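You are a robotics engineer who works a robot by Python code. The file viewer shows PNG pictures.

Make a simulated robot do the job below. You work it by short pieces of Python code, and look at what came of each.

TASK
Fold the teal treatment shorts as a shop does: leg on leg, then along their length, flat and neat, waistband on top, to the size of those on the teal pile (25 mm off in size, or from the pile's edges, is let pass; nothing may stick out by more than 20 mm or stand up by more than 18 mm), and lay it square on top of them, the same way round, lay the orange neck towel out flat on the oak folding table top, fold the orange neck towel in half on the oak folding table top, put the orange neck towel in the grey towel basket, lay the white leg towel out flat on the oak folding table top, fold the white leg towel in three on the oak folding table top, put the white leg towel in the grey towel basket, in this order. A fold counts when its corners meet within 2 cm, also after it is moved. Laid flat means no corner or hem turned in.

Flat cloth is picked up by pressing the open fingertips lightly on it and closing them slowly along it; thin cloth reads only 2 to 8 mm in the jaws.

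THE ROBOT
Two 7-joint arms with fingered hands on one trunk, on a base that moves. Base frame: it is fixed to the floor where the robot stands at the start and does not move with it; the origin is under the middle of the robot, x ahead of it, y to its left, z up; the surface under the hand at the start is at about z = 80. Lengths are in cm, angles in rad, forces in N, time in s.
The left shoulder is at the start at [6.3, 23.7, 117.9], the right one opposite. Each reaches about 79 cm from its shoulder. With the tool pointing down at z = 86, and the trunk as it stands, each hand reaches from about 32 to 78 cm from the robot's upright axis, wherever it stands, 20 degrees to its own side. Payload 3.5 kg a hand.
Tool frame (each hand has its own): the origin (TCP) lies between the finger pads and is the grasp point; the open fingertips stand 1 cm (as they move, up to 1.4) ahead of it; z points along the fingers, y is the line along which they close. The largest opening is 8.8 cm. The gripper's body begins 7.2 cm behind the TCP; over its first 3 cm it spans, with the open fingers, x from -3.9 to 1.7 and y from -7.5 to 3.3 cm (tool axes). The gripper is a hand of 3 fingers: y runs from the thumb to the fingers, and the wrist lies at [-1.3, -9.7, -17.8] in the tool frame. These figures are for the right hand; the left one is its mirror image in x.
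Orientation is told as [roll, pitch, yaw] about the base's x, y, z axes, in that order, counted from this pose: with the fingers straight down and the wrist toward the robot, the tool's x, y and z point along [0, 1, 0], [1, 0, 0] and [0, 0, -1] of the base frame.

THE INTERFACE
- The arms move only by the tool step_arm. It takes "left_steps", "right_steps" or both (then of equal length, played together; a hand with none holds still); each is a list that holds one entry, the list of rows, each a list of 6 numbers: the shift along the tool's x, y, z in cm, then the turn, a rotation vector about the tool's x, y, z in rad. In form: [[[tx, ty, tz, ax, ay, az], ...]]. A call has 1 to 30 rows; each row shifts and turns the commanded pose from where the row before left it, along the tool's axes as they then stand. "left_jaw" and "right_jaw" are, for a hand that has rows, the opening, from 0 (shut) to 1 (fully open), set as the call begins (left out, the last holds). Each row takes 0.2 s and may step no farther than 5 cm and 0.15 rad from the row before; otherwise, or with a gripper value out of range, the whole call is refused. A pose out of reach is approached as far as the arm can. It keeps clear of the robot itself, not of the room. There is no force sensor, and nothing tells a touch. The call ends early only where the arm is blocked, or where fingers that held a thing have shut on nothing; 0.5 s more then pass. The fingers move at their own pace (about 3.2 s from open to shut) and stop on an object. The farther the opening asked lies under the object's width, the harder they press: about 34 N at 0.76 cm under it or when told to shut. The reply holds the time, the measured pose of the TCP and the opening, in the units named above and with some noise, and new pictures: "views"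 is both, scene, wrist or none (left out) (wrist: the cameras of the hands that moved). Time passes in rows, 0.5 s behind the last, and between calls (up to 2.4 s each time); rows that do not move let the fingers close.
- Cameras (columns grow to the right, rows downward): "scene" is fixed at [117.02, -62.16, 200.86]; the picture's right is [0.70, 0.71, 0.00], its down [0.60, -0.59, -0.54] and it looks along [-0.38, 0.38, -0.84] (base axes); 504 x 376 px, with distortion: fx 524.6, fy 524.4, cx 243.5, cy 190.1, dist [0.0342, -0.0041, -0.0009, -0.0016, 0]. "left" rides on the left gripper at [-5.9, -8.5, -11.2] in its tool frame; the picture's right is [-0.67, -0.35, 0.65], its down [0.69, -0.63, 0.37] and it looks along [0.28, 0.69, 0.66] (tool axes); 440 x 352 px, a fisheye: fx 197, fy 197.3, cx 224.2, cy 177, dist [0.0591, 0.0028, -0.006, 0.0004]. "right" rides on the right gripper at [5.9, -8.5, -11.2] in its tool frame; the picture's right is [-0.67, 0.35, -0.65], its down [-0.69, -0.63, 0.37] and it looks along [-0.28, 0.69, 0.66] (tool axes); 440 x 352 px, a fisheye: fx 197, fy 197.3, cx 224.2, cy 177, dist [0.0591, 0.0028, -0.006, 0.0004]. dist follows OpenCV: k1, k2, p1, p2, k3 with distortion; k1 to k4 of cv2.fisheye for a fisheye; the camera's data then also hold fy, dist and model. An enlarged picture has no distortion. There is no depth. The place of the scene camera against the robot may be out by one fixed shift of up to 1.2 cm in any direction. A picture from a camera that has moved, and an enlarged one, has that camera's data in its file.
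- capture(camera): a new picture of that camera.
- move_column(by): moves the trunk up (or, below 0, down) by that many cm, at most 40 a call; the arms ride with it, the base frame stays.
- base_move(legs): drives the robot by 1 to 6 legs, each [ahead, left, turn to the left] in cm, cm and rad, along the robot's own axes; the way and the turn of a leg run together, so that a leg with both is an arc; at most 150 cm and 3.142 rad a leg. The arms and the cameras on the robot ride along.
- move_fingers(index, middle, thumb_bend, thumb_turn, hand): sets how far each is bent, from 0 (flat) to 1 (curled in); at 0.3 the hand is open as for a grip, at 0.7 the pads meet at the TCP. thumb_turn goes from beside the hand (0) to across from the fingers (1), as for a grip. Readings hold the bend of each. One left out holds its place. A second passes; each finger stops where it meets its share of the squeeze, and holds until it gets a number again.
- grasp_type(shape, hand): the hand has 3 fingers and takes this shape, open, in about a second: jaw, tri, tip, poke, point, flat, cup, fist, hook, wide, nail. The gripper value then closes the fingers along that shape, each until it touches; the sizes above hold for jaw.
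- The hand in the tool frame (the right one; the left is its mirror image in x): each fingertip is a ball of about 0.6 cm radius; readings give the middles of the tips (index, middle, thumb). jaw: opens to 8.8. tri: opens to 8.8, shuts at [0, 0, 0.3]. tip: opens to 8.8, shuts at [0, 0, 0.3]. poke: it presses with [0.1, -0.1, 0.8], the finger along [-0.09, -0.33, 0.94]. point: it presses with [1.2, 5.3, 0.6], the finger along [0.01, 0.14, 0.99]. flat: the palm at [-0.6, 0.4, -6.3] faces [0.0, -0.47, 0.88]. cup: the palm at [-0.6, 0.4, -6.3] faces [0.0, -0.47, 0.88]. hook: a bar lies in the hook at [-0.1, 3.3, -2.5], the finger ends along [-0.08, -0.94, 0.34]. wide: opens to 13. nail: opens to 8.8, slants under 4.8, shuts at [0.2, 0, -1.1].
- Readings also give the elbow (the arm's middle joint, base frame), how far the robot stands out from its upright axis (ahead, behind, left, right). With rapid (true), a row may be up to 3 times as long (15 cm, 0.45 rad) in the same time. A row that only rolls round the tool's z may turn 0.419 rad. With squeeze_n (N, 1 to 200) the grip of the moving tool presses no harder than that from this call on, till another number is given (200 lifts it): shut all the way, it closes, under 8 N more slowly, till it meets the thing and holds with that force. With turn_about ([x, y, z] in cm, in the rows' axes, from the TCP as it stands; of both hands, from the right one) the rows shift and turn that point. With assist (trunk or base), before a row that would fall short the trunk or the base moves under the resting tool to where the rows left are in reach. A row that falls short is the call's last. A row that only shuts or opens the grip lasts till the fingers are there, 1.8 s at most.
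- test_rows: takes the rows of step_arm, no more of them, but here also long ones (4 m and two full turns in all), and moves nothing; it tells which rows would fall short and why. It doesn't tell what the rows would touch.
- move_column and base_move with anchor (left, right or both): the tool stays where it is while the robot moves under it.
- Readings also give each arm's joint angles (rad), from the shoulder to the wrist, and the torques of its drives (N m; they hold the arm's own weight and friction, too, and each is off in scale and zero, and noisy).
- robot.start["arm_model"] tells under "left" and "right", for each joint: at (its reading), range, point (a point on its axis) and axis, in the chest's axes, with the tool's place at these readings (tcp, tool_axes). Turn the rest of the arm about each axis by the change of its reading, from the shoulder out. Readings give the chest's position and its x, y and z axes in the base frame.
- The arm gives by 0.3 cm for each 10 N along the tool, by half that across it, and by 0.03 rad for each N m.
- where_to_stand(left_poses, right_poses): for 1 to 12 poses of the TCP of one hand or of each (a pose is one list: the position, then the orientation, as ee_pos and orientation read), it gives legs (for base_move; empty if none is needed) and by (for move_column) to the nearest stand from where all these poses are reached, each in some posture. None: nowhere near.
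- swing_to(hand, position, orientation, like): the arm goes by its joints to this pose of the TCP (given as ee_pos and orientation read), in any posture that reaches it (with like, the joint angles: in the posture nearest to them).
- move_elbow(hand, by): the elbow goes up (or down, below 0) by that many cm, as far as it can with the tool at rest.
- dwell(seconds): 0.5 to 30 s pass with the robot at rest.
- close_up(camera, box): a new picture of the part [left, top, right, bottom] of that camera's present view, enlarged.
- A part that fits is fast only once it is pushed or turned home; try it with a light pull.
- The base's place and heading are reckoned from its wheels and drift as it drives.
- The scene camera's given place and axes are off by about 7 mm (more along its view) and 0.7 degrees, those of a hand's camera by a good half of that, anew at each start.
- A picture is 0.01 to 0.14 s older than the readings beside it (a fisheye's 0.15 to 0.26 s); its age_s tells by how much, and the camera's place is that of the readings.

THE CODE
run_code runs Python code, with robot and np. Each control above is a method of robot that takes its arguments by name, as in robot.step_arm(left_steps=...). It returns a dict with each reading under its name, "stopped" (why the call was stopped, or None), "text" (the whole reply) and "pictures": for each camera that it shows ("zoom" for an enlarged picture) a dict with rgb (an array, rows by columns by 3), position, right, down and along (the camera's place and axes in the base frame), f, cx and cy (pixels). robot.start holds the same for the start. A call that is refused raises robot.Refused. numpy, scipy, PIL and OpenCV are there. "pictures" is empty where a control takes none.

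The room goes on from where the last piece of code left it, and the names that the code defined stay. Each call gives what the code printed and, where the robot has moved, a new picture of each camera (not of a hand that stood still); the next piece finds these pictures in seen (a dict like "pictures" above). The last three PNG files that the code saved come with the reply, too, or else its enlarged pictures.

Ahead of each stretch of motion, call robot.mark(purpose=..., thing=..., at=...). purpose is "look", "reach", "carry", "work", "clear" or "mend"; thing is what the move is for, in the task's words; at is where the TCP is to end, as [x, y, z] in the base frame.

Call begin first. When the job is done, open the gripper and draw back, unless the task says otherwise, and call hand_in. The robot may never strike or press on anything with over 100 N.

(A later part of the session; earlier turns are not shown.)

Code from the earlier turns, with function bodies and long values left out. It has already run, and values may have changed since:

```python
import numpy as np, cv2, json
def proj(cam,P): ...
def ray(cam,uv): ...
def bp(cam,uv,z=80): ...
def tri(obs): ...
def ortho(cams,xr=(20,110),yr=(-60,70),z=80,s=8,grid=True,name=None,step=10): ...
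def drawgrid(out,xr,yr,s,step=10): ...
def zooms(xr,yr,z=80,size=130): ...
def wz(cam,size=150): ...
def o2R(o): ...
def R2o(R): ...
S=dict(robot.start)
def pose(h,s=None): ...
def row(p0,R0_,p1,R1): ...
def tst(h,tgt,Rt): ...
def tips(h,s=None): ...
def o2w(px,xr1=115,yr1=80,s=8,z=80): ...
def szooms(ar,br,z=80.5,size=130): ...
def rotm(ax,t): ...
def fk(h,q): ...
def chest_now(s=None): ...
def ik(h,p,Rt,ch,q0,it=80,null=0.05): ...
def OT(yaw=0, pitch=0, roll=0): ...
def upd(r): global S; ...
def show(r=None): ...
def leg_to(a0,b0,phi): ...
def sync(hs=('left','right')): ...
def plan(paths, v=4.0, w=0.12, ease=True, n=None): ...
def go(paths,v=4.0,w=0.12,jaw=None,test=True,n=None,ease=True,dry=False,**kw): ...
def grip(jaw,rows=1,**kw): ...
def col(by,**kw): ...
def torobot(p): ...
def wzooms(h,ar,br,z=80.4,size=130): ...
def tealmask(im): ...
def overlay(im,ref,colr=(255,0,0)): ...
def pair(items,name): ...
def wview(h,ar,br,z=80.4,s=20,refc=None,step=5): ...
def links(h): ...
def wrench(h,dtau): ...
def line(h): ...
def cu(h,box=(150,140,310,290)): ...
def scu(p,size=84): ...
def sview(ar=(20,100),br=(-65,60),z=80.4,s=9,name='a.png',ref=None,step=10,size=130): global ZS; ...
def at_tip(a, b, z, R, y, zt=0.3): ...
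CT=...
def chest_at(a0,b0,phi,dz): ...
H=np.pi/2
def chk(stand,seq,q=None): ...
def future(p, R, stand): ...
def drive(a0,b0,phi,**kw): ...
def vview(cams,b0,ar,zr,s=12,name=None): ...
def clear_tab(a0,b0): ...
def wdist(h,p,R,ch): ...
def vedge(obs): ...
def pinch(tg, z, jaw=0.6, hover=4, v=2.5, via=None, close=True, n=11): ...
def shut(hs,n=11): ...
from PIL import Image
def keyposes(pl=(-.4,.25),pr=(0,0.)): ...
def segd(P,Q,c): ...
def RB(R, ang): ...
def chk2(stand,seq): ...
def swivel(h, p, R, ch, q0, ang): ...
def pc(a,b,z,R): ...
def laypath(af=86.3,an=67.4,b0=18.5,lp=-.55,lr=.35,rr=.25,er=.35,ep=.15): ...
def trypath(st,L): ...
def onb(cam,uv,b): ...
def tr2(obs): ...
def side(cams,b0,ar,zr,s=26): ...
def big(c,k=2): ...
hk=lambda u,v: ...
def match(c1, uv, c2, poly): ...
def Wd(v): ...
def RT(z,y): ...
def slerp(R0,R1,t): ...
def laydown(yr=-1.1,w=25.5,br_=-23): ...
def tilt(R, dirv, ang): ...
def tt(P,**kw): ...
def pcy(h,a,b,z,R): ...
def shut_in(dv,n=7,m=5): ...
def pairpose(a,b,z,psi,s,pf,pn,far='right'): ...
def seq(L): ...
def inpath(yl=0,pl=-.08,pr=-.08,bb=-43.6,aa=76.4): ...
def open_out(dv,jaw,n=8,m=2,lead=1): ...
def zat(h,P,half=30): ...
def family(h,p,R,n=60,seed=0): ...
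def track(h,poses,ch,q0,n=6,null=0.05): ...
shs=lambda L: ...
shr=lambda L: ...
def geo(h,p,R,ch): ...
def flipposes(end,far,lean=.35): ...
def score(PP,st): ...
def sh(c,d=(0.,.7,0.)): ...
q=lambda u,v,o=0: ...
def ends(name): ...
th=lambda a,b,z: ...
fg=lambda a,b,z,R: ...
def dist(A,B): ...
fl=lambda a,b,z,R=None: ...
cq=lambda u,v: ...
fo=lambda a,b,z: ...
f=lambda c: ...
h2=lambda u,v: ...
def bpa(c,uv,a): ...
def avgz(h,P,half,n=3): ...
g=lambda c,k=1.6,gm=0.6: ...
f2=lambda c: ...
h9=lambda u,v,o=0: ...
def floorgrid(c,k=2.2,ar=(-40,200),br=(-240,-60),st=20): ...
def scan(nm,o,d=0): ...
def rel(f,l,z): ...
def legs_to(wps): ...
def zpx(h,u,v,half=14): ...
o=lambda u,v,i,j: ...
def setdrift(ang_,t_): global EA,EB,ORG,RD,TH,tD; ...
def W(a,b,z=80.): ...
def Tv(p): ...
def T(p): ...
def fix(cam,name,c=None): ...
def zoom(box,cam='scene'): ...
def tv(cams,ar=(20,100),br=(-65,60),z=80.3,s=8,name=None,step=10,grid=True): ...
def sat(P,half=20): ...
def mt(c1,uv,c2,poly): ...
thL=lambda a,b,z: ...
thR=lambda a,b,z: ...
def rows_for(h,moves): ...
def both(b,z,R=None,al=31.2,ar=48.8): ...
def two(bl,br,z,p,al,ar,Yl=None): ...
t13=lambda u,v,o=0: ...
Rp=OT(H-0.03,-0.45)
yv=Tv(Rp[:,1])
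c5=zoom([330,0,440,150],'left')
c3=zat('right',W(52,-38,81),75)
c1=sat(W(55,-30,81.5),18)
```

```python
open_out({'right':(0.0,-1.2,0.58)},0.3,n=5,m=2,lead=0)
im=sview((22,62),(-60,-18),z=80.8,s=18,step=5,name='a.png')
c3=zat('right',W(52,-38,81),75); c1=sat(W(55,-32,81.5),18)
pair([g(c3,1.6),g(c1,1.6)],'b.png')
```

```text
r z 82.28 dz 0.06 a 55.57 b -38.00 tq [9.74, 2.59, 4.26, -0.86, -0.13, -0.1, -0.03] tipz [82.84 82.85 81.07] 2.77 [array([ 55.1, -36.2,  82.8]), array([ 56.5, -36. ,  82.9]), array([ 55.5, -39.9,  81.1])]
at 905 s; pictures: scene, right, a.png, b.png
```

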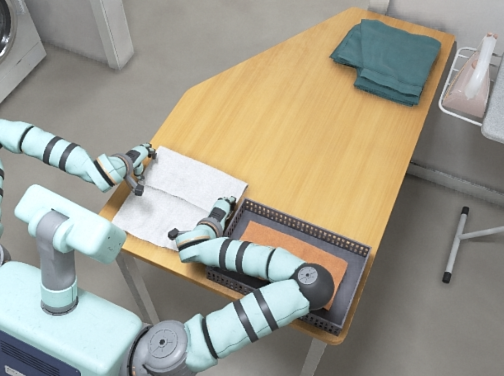

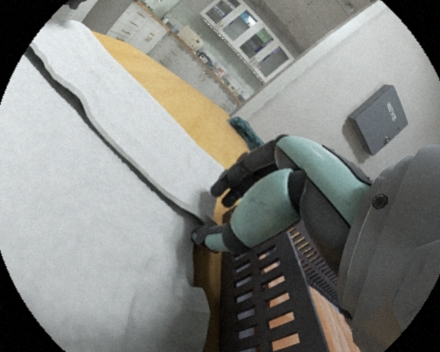

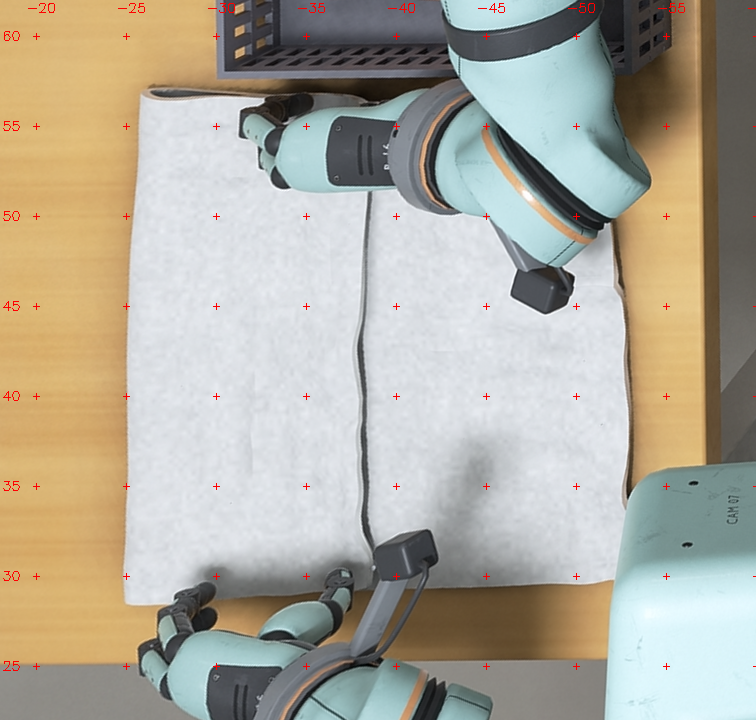

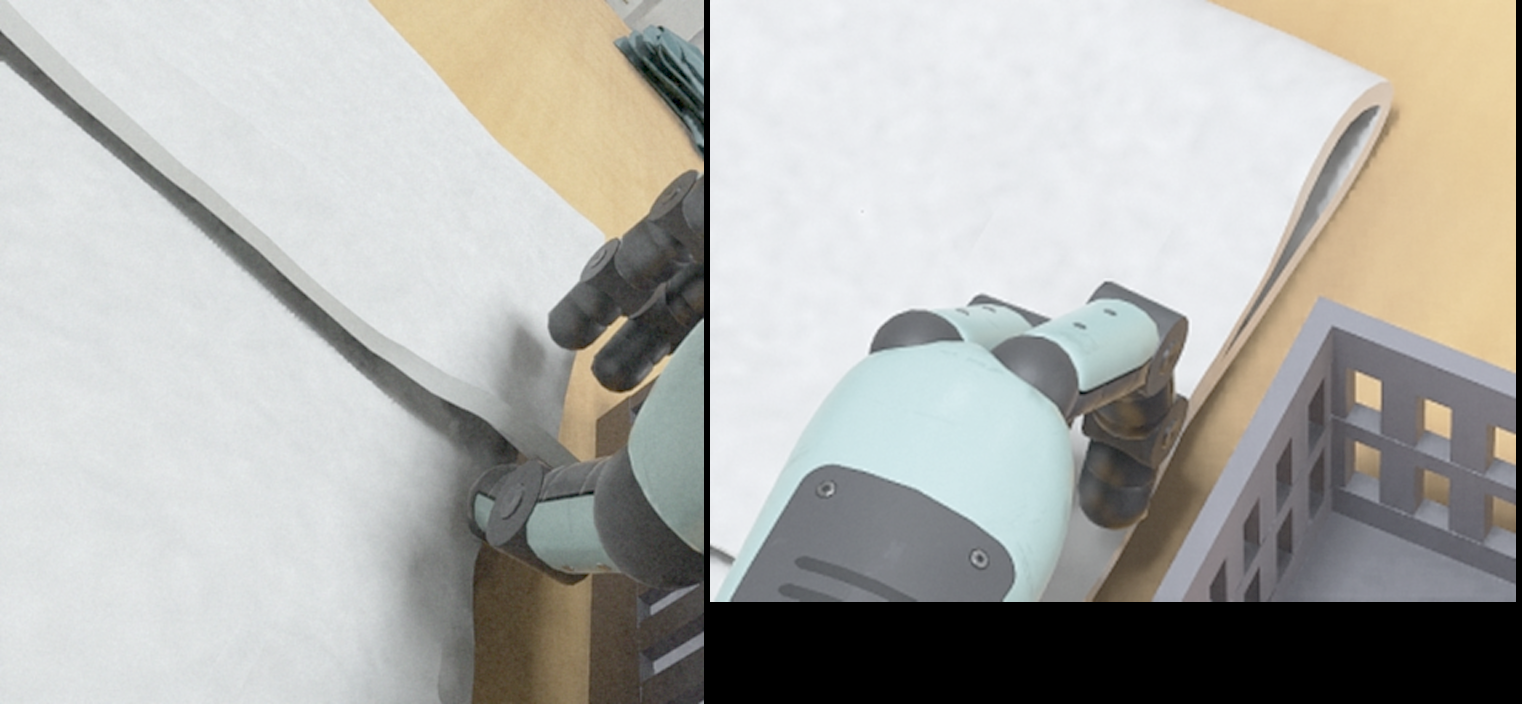

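```python
def P6(p,R): return list(map(float,p))+list(map(float,R2o(R)))
for pe in (0.0,0.3,0.6):
    Ls=[P6(W(31.6,-52.3,81),OT(H,0)),P6(W(31,-40,90),OT(H,pe/2)),P6(W(31,-27,83),OT(H,pe))]
    Rs=[P6(W(54.3,-52,81),OT(H,0)),P6(W(54.3,-40,90),OT(H,pe/2)),P6(W(54.3,-27,83),OT(H,pe))]
    print(pe,robot.where_to_stand(left_poses=Ls,right_poses=Rs)['text'][:300])
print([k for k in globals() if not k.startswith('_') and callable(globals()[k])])
m=robot.start['arm_model']['right']; print({k:(v if k!='joints' else [j['range'] for j in v]) for k,v in m.items()} if isinstance(m,dict) else m)
```

```text
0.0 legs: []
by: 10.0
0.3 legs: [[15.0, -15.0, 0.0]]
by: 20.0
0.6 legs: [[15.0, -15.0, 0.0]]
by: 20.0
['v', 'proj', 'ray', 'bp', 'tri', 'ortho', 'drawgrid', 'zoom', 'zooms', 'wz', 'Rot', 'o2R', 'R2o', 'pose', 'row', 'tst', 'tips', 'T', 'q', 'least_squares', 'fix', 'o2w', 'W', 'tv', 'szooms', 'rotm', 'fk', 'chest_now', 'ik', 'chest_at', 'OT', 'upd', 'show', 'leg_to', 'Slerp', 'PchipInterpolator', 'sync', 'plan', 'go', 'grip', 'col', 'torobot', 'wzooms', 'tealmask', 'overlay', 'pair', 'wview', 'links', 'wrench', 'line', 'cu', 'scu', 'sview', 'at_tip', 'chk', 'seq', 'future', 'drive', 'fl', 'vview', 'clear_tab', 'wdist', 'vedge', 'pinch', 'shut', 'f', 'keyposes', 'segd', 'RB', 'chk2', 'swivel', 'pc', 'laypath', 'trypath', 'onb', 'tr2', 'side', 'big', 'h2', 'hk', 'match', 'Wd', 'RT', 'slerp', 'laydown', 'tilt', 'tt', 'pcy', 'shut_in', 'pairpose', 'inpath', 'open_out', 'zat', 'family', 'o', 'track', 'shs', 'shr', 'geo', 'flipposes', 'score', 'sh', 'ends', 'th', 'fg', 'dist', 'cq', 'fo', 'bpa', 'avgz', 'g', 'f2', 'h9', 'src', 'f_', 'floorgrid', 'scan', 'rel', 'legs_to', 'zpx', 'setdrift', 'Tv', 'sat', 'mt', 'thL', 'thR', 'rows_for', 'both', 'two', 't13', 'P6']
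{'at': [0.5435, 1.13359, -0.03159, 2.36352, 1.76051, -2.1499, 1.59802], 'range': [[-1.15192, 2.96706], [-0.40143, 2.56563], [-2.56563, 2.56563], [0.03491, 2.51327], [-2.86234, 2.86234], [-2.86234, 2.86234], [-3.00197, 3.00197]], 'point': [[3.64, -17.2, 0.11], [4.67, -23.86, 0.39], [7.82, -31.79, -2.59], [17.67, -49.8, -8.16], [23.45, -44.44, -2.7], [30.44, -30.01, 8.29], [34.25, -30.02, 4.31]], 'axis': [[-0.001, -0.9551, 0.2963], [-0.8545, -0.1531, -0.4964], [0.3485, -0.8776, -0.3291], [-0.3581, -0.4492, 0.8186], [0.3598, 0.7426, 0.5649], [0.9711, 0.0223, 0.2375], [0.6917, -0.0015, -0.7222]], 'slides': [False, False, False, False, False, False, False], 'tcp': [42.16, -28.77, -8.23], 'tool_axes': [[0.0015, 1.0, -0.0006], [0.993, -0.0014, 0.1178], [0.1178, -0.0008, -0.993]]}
at 905 s; pictures: scene
```

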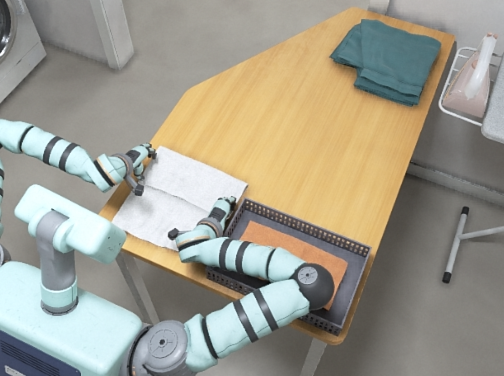

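```python
print(CT); print(T(np.array(S['chest position'])))
def tk(stand,pe=0.4,hs=('left','right')):
    ch=chest_at(*stand); print('STAND',stand,T(ch[0]).round())
    for h in hs:
        a=31.5 if h=='left' else 54.2
        ps=[(W(a,-48,88),OT(H,-.2)),(W(a,-52.3,81),OT(H,0)),(W(a,-40,90),OT(H,pe/2)),(W(a,-27,83),OT(H,pe)),(W(a,-33,82),OT(H,0)),(W(a,-53,82),OT(H,0)),(W(a,-57.5,81),OT(H,-.7))]
        q0=ik(h,*ps[0],ch,S[h+'_joint angles'])[0]
        track(h,ps,ch,q0,n=3)
tk((41.1,-93.8,90,CT[:,0].min()+20))
tk((42.5,-106,90,CT[:,0].min()+16))
```

```text
[[-2.4900e+01  1.4000e+01  8.8600e+01  5.4000e-01]
 [-2.1000e+01  1.0500e+01  9.3350e+01  4.5700e-01]
 [-1.3000e+01  6.0000e+00  1.0318e+02  2.9900e-01]
 [-4.0000e+00  1.9000e+00  1.1310e+02  1.6400e-01]
 [ 0.0000e+00  6.0000e-01  1.1729e+02  1.1550e-01]
 [ 3.0000e+00 -4.0000e-01  1.2038e+02  8.5000e-02]
 [ 2.0500e+01 -3.0000e+00  1.3750e+02  0.0000e+00]]
[ 40.9329273  -84.27243425  96.1       ]
STAND (41.1, -93.8, 90, np.float64(-4.899999999999999)) [ 41. -91. 112.]
   l [ 31. -52.  81.] err 0.0 0.00 q [ 1.23  0.86 -1.43  2.26  1.07 -1.86  2.33] m 0.25 elb [  2. -61. 104.]
   l [ 31. -40.  90.] err 0.0 0.00 q [ 1.49  0.85 -1.25  1.76  1.57 -1.65  1.77] m 0.75 elb [  4. -58. 111.]
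   l [ 31. -27.  83.] err 0.0 0.00 q [ 1.56  0.24 -1.12  0.34  1.67 -1.43  0.83] m 0.30 elb [ 22. -56. 108.]
   l [ 32. -33.  82.] err 0.0 0.00 q [ 1.34  0.71 -1.28  1.51  1.1  -1.35  1.65] m 1.00 elb [  7. -58. 105.]
   l [ 32. -53.  82.] err 0.0 0.00 q [ 1.17  0.85 -1.34  2.3   1.11 -1.96  2.33] m 0.22 elb [  2. -62. 102.]
   l [ 32. -57.  81.] err 0.0 0.00 q [ 0.72  0.7  -1.58  2.32 -0.01 -2.28  2.44] m 0.19 elb [  2. -71.  91.]
   r [ 54. -52.  81.] err 0.0 0.00 q [ 1.19  0.99 -1.42  2.31  1.   -1.76  2.25] m 0.20 elb [ 83. -63. 105.]
   r [ 54. -40.  90.] err 0.0 0.00 q [ 1.48  0.96 -1.27  1.81  1.57 -1.57  1.7 ] m 0.70 elb [ 80. -60. 112.]
   r [ 54. -27.  83.] err 0.0 0.00 q [ 1.52  0.39 -1.17  0.53  1.71 -1.44  0.87] m 0.49 elb [ 65. -56. 107.]
   r [ 54. -33.  82.] err 0.0 0.00 q [ 1.33  0.81 -1.3   1.56  1.1  -1.29  1.6 ] m 0.96 elb [ 78. -59. 106.]
   r [ 54. -53.  82.] err 0.0 0.00 q [ 1.13  0.99 -1.34  2.35  1.04 -1.84  2.24] m 0.16 elb [ 84. -64. 104.]
   r [ 54. -57.  81.] err 0.0 0.00 q [ 0.66  0.84 -1.55  2.38 -0.13 -2.13  2.39] m 0.13 elb [ 84. -73.  92.]
STAND (42.5, -106, 90, np.float64(-8.899999999999999)) [  42. -102.  108.]
   l [ 31. -52.  81.] err 0.0 0.00 q [ 1.51  0.94 -1.43  1.98  1.18 -1.52  2.  ] m 0.53 elb [  4. -70. 106.]
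   l [ 31. -40.  90.] err 0.0 0.00 q [ 1.72  0.75 -1.3   1.24  1.71 -1.5   1.35] m 1.15 elb [ 11. -67. 110.]
   l [ 31. -27.  83.] err 7.5 0.09 q [ 1.7   0.25 -1.23  0.16  1.79 -1.33  0.65] m 0.12 elb [ 25. -66. 105.]
   l [ 32. -33.  82.] err 0.0 0.00 q [ 1.65  0.57 -1.45  0.93  1.4  -1.06  1.2 ] m 0.89 elb [ 15. -66. 106.]
   l [ 32. -53.  82.] err 0.0 0.00 q [ 1.59  0.97 -1.51  2.02  1.21 -1.49  2.05] m 0.49 elb [  4. -70. 108.]
   l [ 32. -57.  81.] err 0.0 0.00 q [ 1.13  0.86 -1.53  2.27  0.28 -2.08  2.48] m 0.24 elb [  2. -74.  95.]
   r [ 54. -52.  81.] err 0.0 0.00 q [ 1.52  0.97 -1.45  1.99  1.17 -1.48  1.99] m 0.52 elb [ 82. -70. 106.]
   r [ 54. -40.  90.] err 0.0 0.00 q [ 1.73  0.77 -1.33  1.25  1.73 -1.48  1.34] m 1.14 elb [ 75. -67. 110.]
   r [ 54. -27.  83.] err 7.0 0.11 q [ 1.7   0.27 -1.35  0.17  1.91 -1.29  0.63] m 0.14 elb [ 61. -66. 105.]
   r [ 54. -33.  82.] err 0.0 0.00 q [ 1.71  0.6  -1.6   0.95  1.49 -0.97  1.2 ] m 0.91 elb [ 70. -66. 107.]
   r [ 54. -53.  82.] err 0.0 0.00 q [ 1.7   0.99 -1.64  2.03  1.19 -1.39  2.07] m 0.48 elb [ 81. -70. 110.]
   r [ 54. -57.  81.] err 0.0 0.00 q [ 1.18  0.89 -1.59  2.28  0.3  -2.09  2.55] m 0.23 elb [ 83. -74.  97.]
at 905 s; pictures: none, as the robot has not moved
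```

```python
robot.mark(purpose='clear',thing='white leg towel',at=W(43,-37,96).tolist())
col(13.0); show()
im=sview((22,62),(-60,-18),z=80.6,s=18,step=5,name='a.png')
a=wview('left',(25,60),(-58,-20),z=80.6,s=18); b=wview('right',(25,60),(-58,-20),z=80.6,s=18)
pair([a,b],'c.png')
```

```text
left T [ 30.41 -34.61  96.83] rpy [-0.002 -0.251  1.623] w 5.24 q [1.54, 0.92, -1.19, 1.93, 1.2, -1.72, 1.97] elb [  3. -59. 112.]
right T [ 55.62 -37.8   95.03] rpy [ 0.003 -0.447  1.541] w 2.66 q [1.11, 0.98, -0.9, 2.21, 0.85, -1.82, 1.92] elb [ 84. -63. 103.]
t 906.8 base [ 41.1 -93.8] 90.7 chest [69.41, -69.88, 111.03] pitch 0.191 travel [-19.0, 26.4] stopped None
at 907 s; pictures: scene, right, left, a.png, c.png
```

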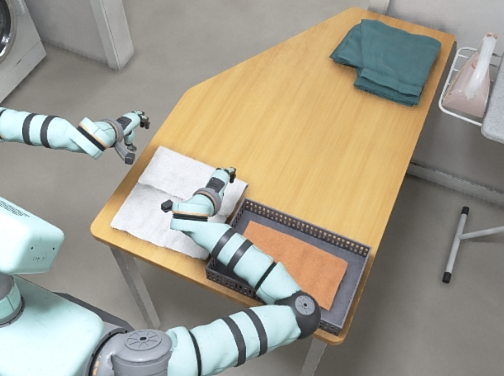

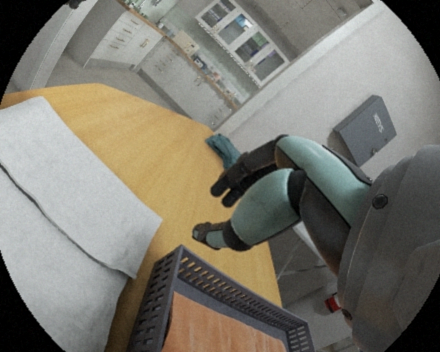

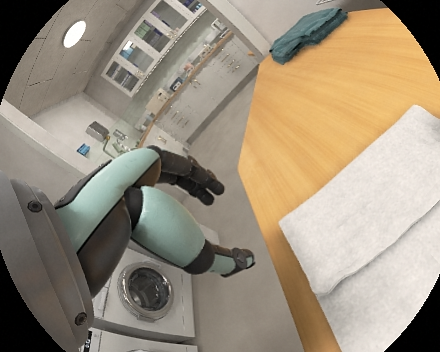

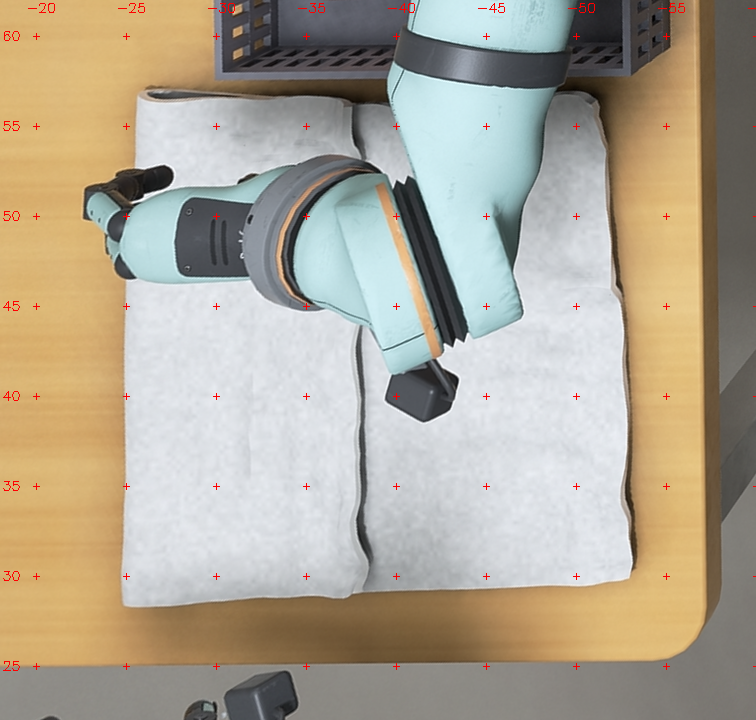

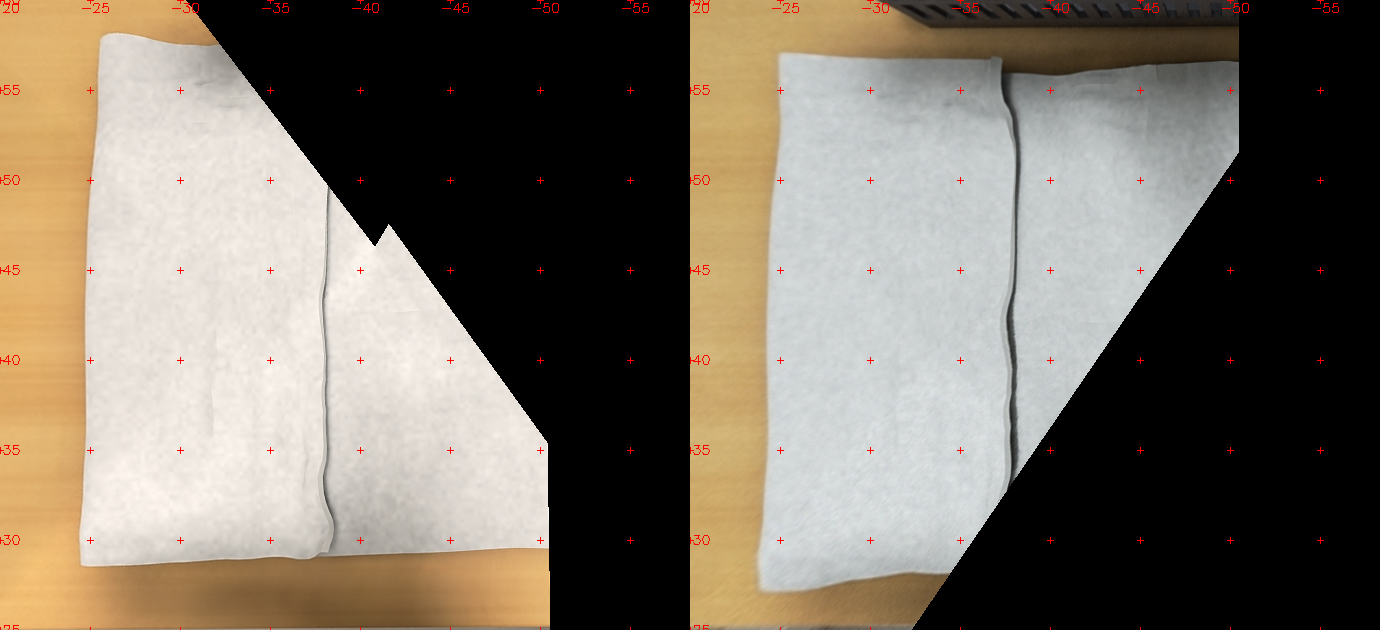

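```python
c1=sat(W(56.5,-33,81),18); c2=sat(W(56.5,-50,81),12)
c3=zoom([60,220,200,351],'right')
pair([g(c1,1.6),g(c2,1.6)],'a.png')
im=big(c3,2).astype(float); im=np.clip((im-70)*2.0,0,255).astype('uint8'); Image.fromarray(im).save('b.png')
```

```text
at 907 s; pictures: a.png, b.png
```

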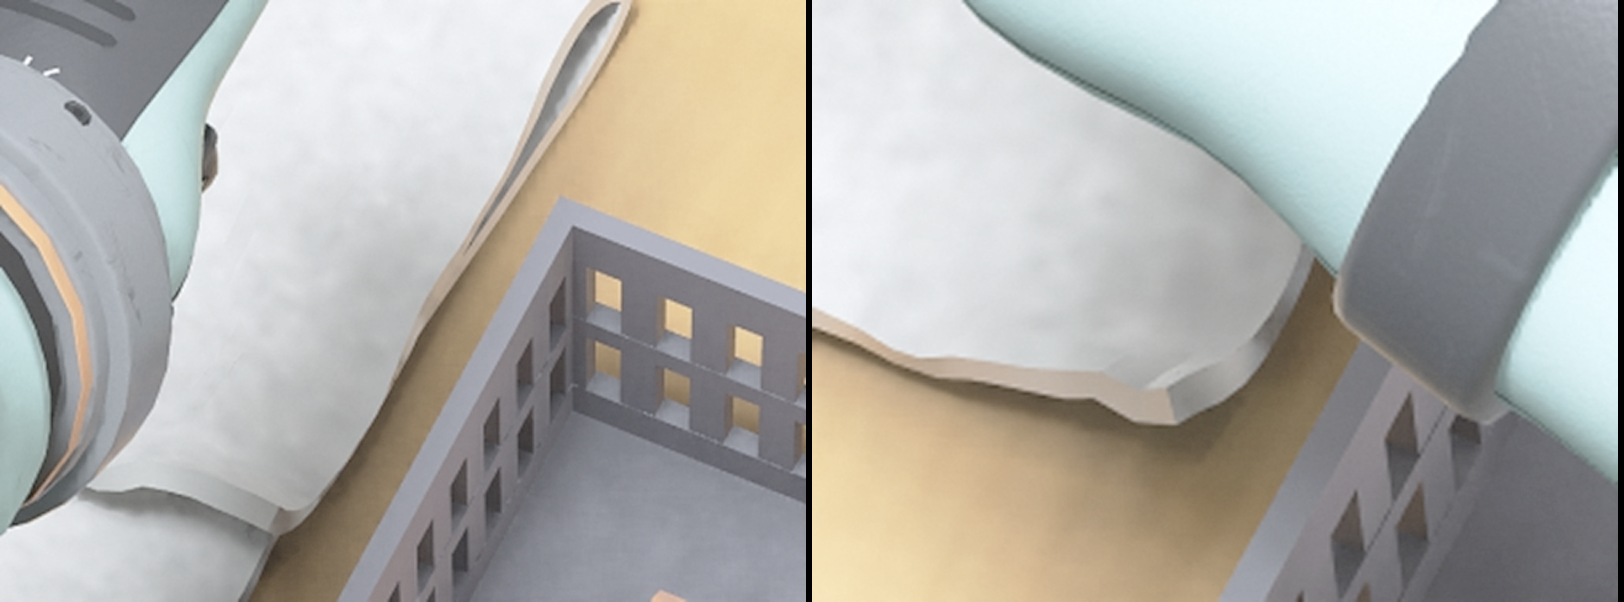

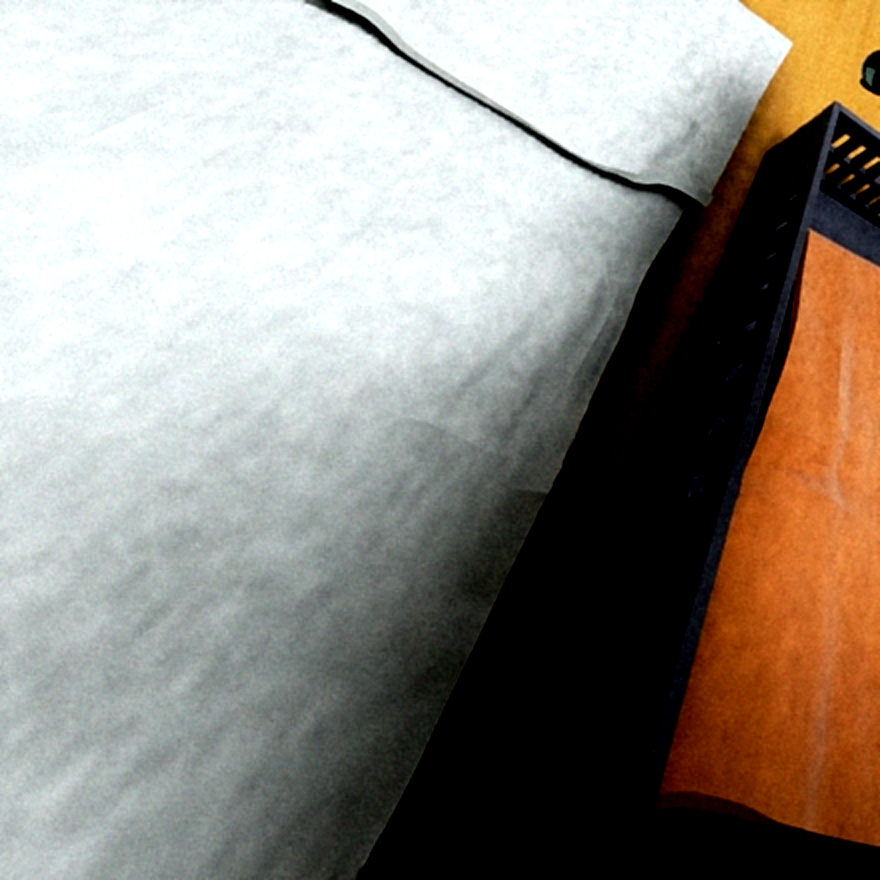

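```python
robot.mark(purpose='reach',thing='white leg towel',at=W(43,-51.5,84.5).tolist())
r=go({'left':[(W(31.8,-49,90),OT(H,-0.1)),(W(32.1,-51.6,84.3),OT(H,0))],'right':[(W(54.6,-48,89.5),OT(H,-0.15)),(W(54.3,-50.2,84.3),OT(H,0))]},jaw={'left':.38,'right':.38},v=3.5)
show(); print([T(p).round(1) for p in tips('left')],[T(p).round(1) for p in tips('right')])
im=sview((22,62),(-60,-18),z=80.6,s=18,step=5,name='a.png')
a=wview('left',(25,60),(-58,-20),z=80.4,s=18); b=wview('right',(25,60),(-58,-20),z=80.4,s=18)
pair([a,b],'c.png')
L=robot.capture(camera='left')['pictures']['left']; Rr=robot.capture(camera='right')['pictures']['right']
pair([g(L,1.8,1),g(Rr,1.8,1)],'b.png')
```

```text
left T [ 32.06 -51.71  84.4 ] rpy [0.004 0.    1.576] w 3.34 q [1.36, 0.87, -1.39, 2.33, 1.26, -1.97, 2.41] elb [  2. -59. 106.]
right T [ 54.27 -50.35  84.4 ] rpy [-0.002 -0.002  1.571] w 3.23 q [0.95, 0.93, -0.97, 2.36, 1.21, -2.05, 2.1] elb [ 84. -65.  99.]
t 908.8 base [ 41.1 -93.8] 90.7 chest [69.46, -69.99, 111.05] pitch 0.189 travel [-19.0, 26.4] stopped None
[array([ 32.6, -49.4,  84.1]), array([ 31.1, -49.4,  84.1]), array([ 32.1, -54. ,  84.2])] [array([ 53.8, -48.1,  84.1]), array([ 55.1, -48.2,  84.2]), array([ 54.3, -52.6,  84.1])]
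at 909 s; pictures: scene, right, left, a.png, c.png, b.png
```

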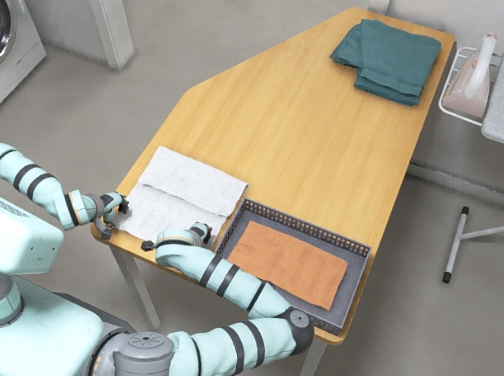

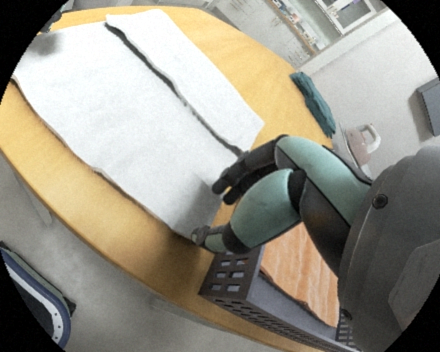

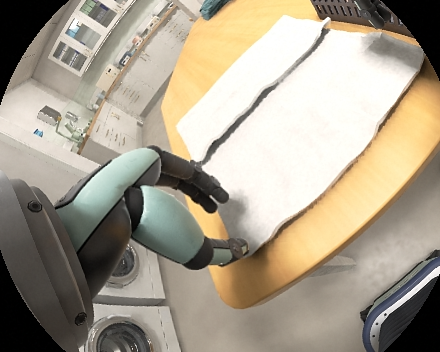

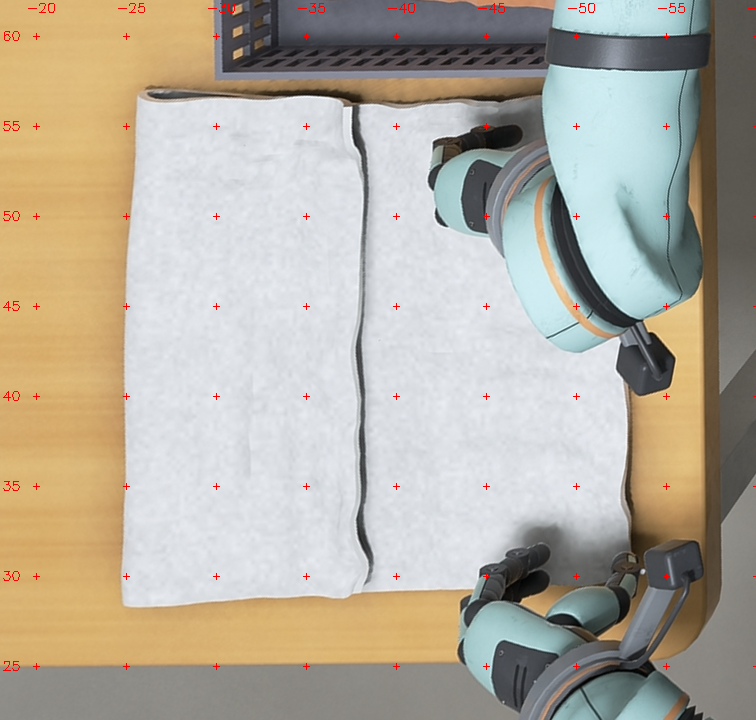

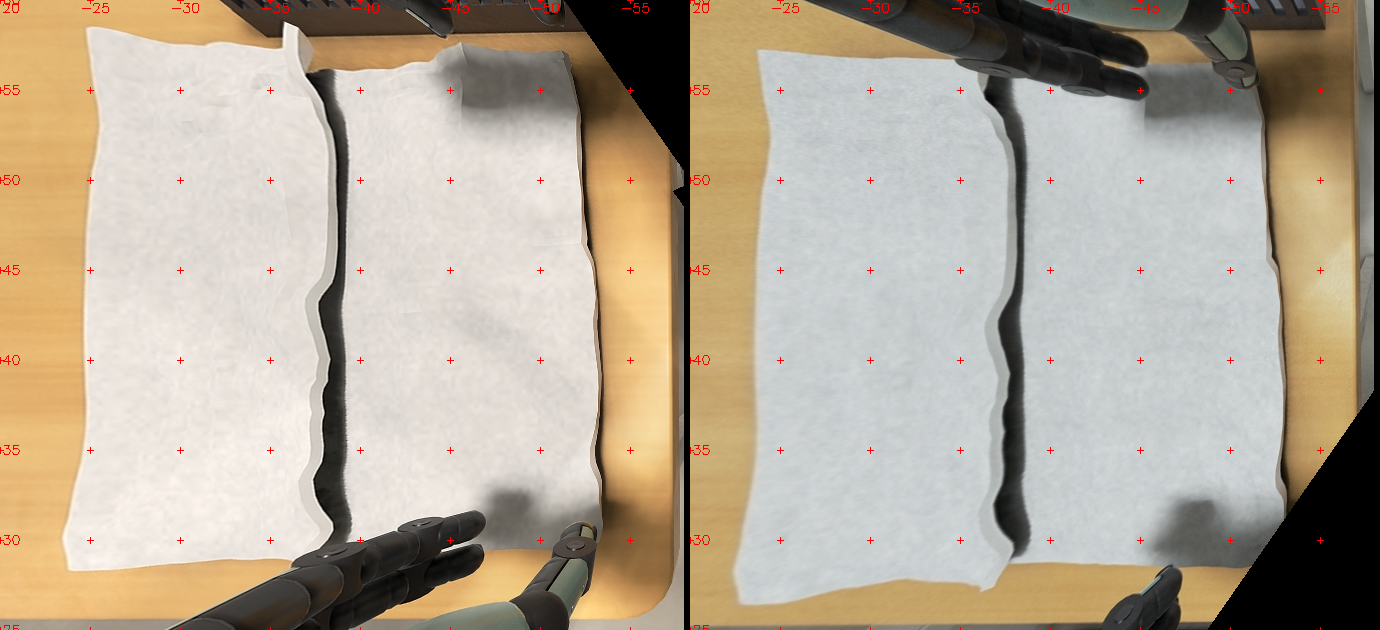

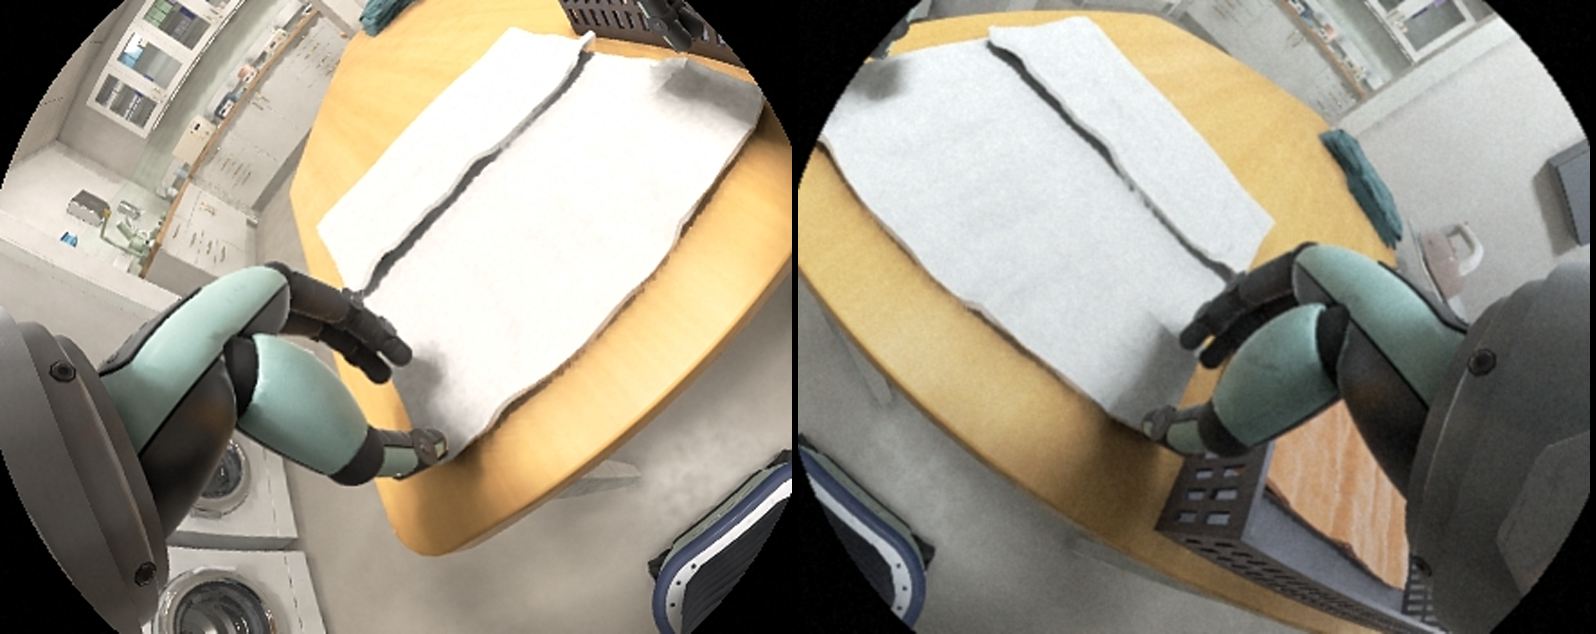

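```python
c1=sat(W(56.3,-37.6,81.5),8); c5=zat('left',W(56.3,-37.6,81.5),14); c3=zat('right',W(55.5,-37.6,81.5),18)
pair([g(c1,1.3,1),g(c5,1.3,1.5),g(c3,1.3,1)],'a.png')
c2=sat(W(56.3,-44,81),12); c6=zat('left',W(56.3,-45,81),24)
pair([g(c2,1.6,1),g(c6,1.6,1.5)],'b.png')
```

```text
at 909 s; pictures: a.png, b.png
```

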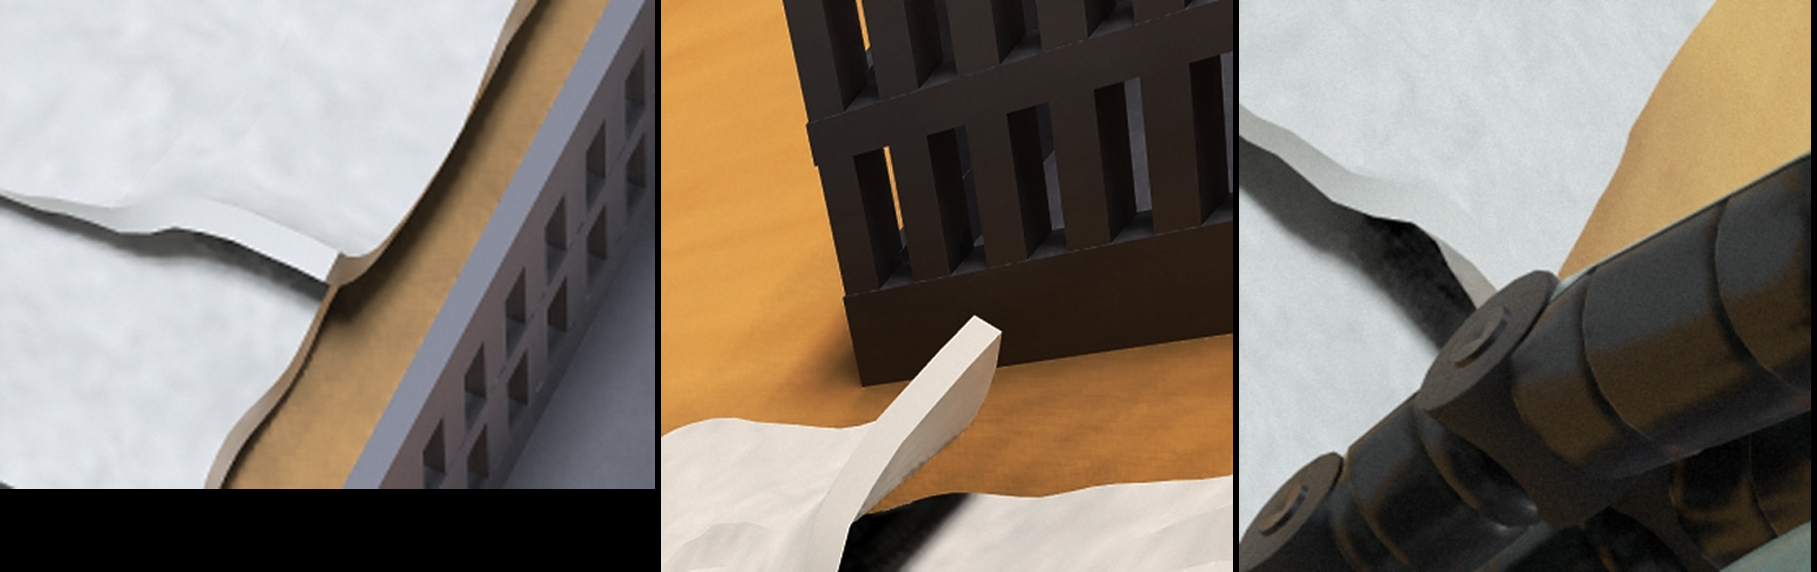

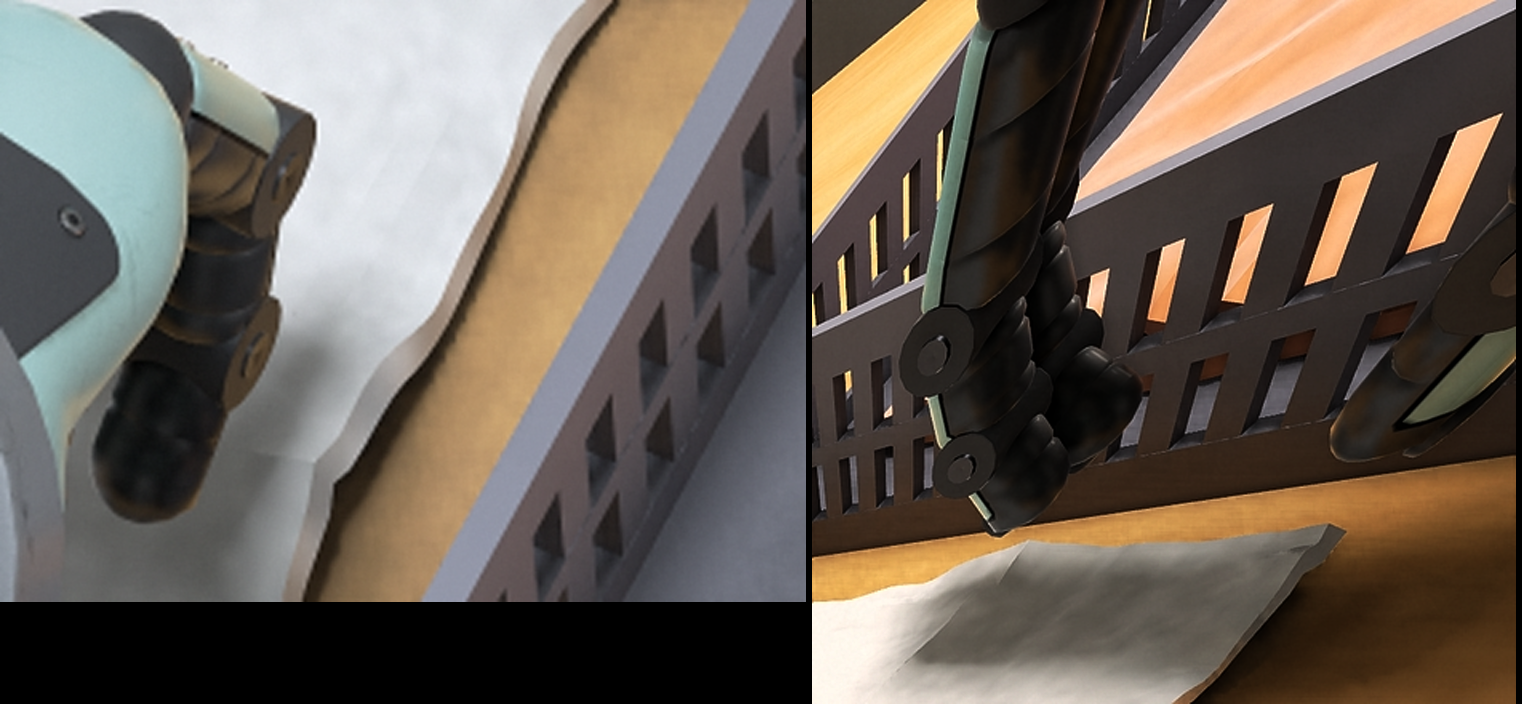

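```python
print('corner',tr2([(c1,t13(332,268)),(c5,t13(988,324,661))]))
print('hem2',tr2([(c1,t13(195,213)),(c3,t13(1420,208,1239))]))
print('hem3',tr2([(c1,t13(125,220)),(c3,t13(1345,190,1239))]))
print('knee',tr2([(c1,t13(385,245)),(c5,t13(972,420,661))]))
print('kink',tr2([(c2,q(318,462)),(c6,q(1028,541,812))]))
print('Afar',[T(bp(c6,q(1338,528,812),z)).round(1) for z in (80.4,81,81.5)])
```

```text
corner (array([ 56.6, -38.3,  81.9]), (array([0.25, 0.25]),))
hem2 (array([ 54.2, -37.7,  81.4]), (array([0.17, 0.17]),))
hem3 (array([ 53.4, -38. ,  81. ]), (array([0.12, 0.12]),))
knee (array([ 56.9, -37.2,  80.7]), (array([0.46, 0.46]),))
kink (array([ 56.4, -46.3,  81.4]), (array([0.26, 0.26]),))
Afar [array([ 57.1, -51.4,  80.4]), array([ 56.4, -51.7,  81. ]), array([ 55.8, -52. ,  81.5])]
at 909 s; pictures: none, as the robot has not moved
```

```python
robot.mark(purpose='work',thing='white leg towel',at=W(55.6,-39.9,82).tolist())
Rq=OT(H,0.15)
r=go({'right':[at_tip(55.3,-40.0,84.4,Rq,2.25),at_tip(55.6,-36.5,82.8,Rq,2.25)]},v=3.0)
r=go({'right':[at_tip(55.6,-36.9,81.95,Rq,2.25),at_tip(55.65,-37.8,81.3,Rq,2.25)]},n=4,test=False)
print(line('right'),[T(p).round(1) for p in tips('right')])
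c3=zat('right',W(55.3,-37.8,81),30); c1=sat(W(55,-33,81.5),18)
pair([g(c3,1.6,1),g(c1,1.6,1)],'b.png')
```

```text
r z 82.10 dz 0.17 a 55.65 b -40.12 tq [12.37, 5.67, 5.71, 1.81, -0.07, 0.01, 0.01] tipz [81.48 81.55 82.11] [array([ 55.2, -38. ,  81.5]), array([ 56.5, -38. ,  81.6]), array([ 55.7, -42.4,  82.1])]
at 912 s; pictures: scene, right, b.png
```

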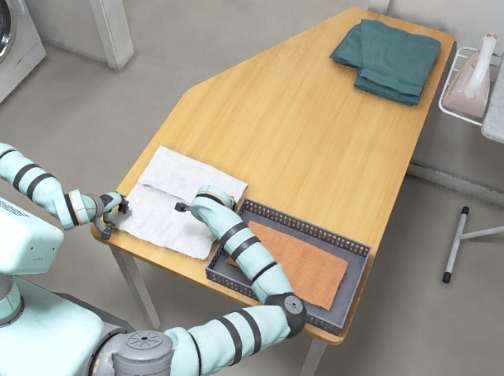

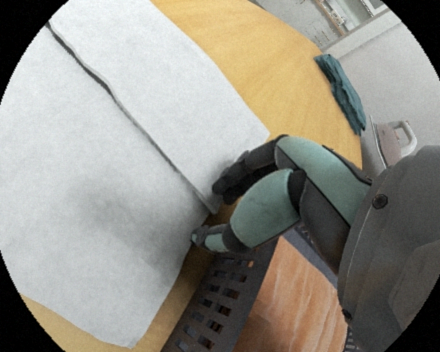

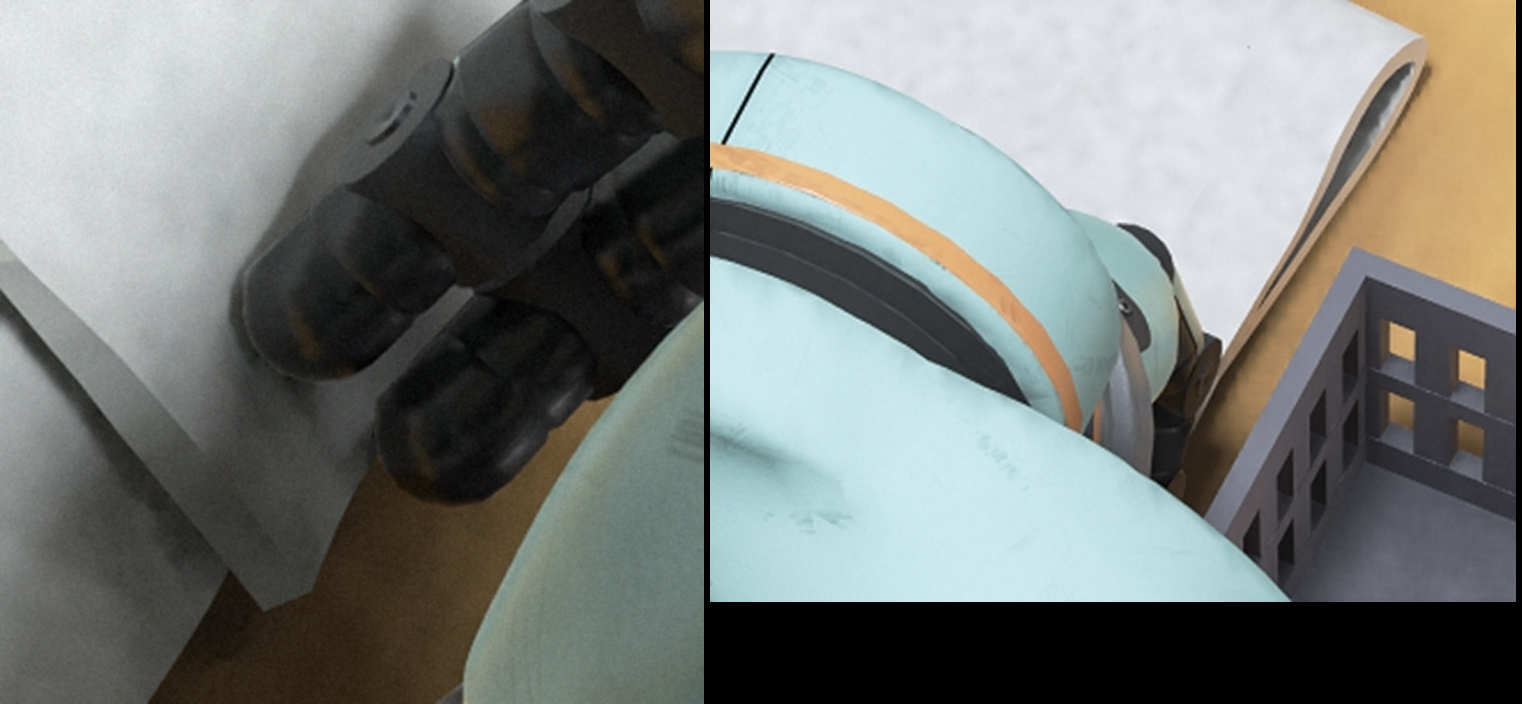

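```python
for z in (80.6,81,81.4): print(z,T(bp(c3,q(290,598),z)).round(1),T(bp(c3,q(110,375),z)).round(1),T(bp(c3,q(225,580),80.3)).round(1))
a=wview('right',(40,60),(-56,-22),z=80.6,s=24,step=2); Image.fromarray(a).save('a.png')
im=sview((22,62),(-60,-18),z=80.6,s=18,step=5,name='b.png')
```

```text
80.6 [ 56.4 -39.3  80.6] [ 54.2 -38.9  80.6] [ 56.  -39.4  80.3]
81 [ 56.2 -39.5  81. ] [ 54.1 -39.2  81. ] [ 56.  -39.4  80.3]
81.4 [ 56.  -39.7  81.4] [ 54.  -39.4  81.4] [ 56.  -39.4  80.3]
at 912 s; pictures: a.png, b.png
```

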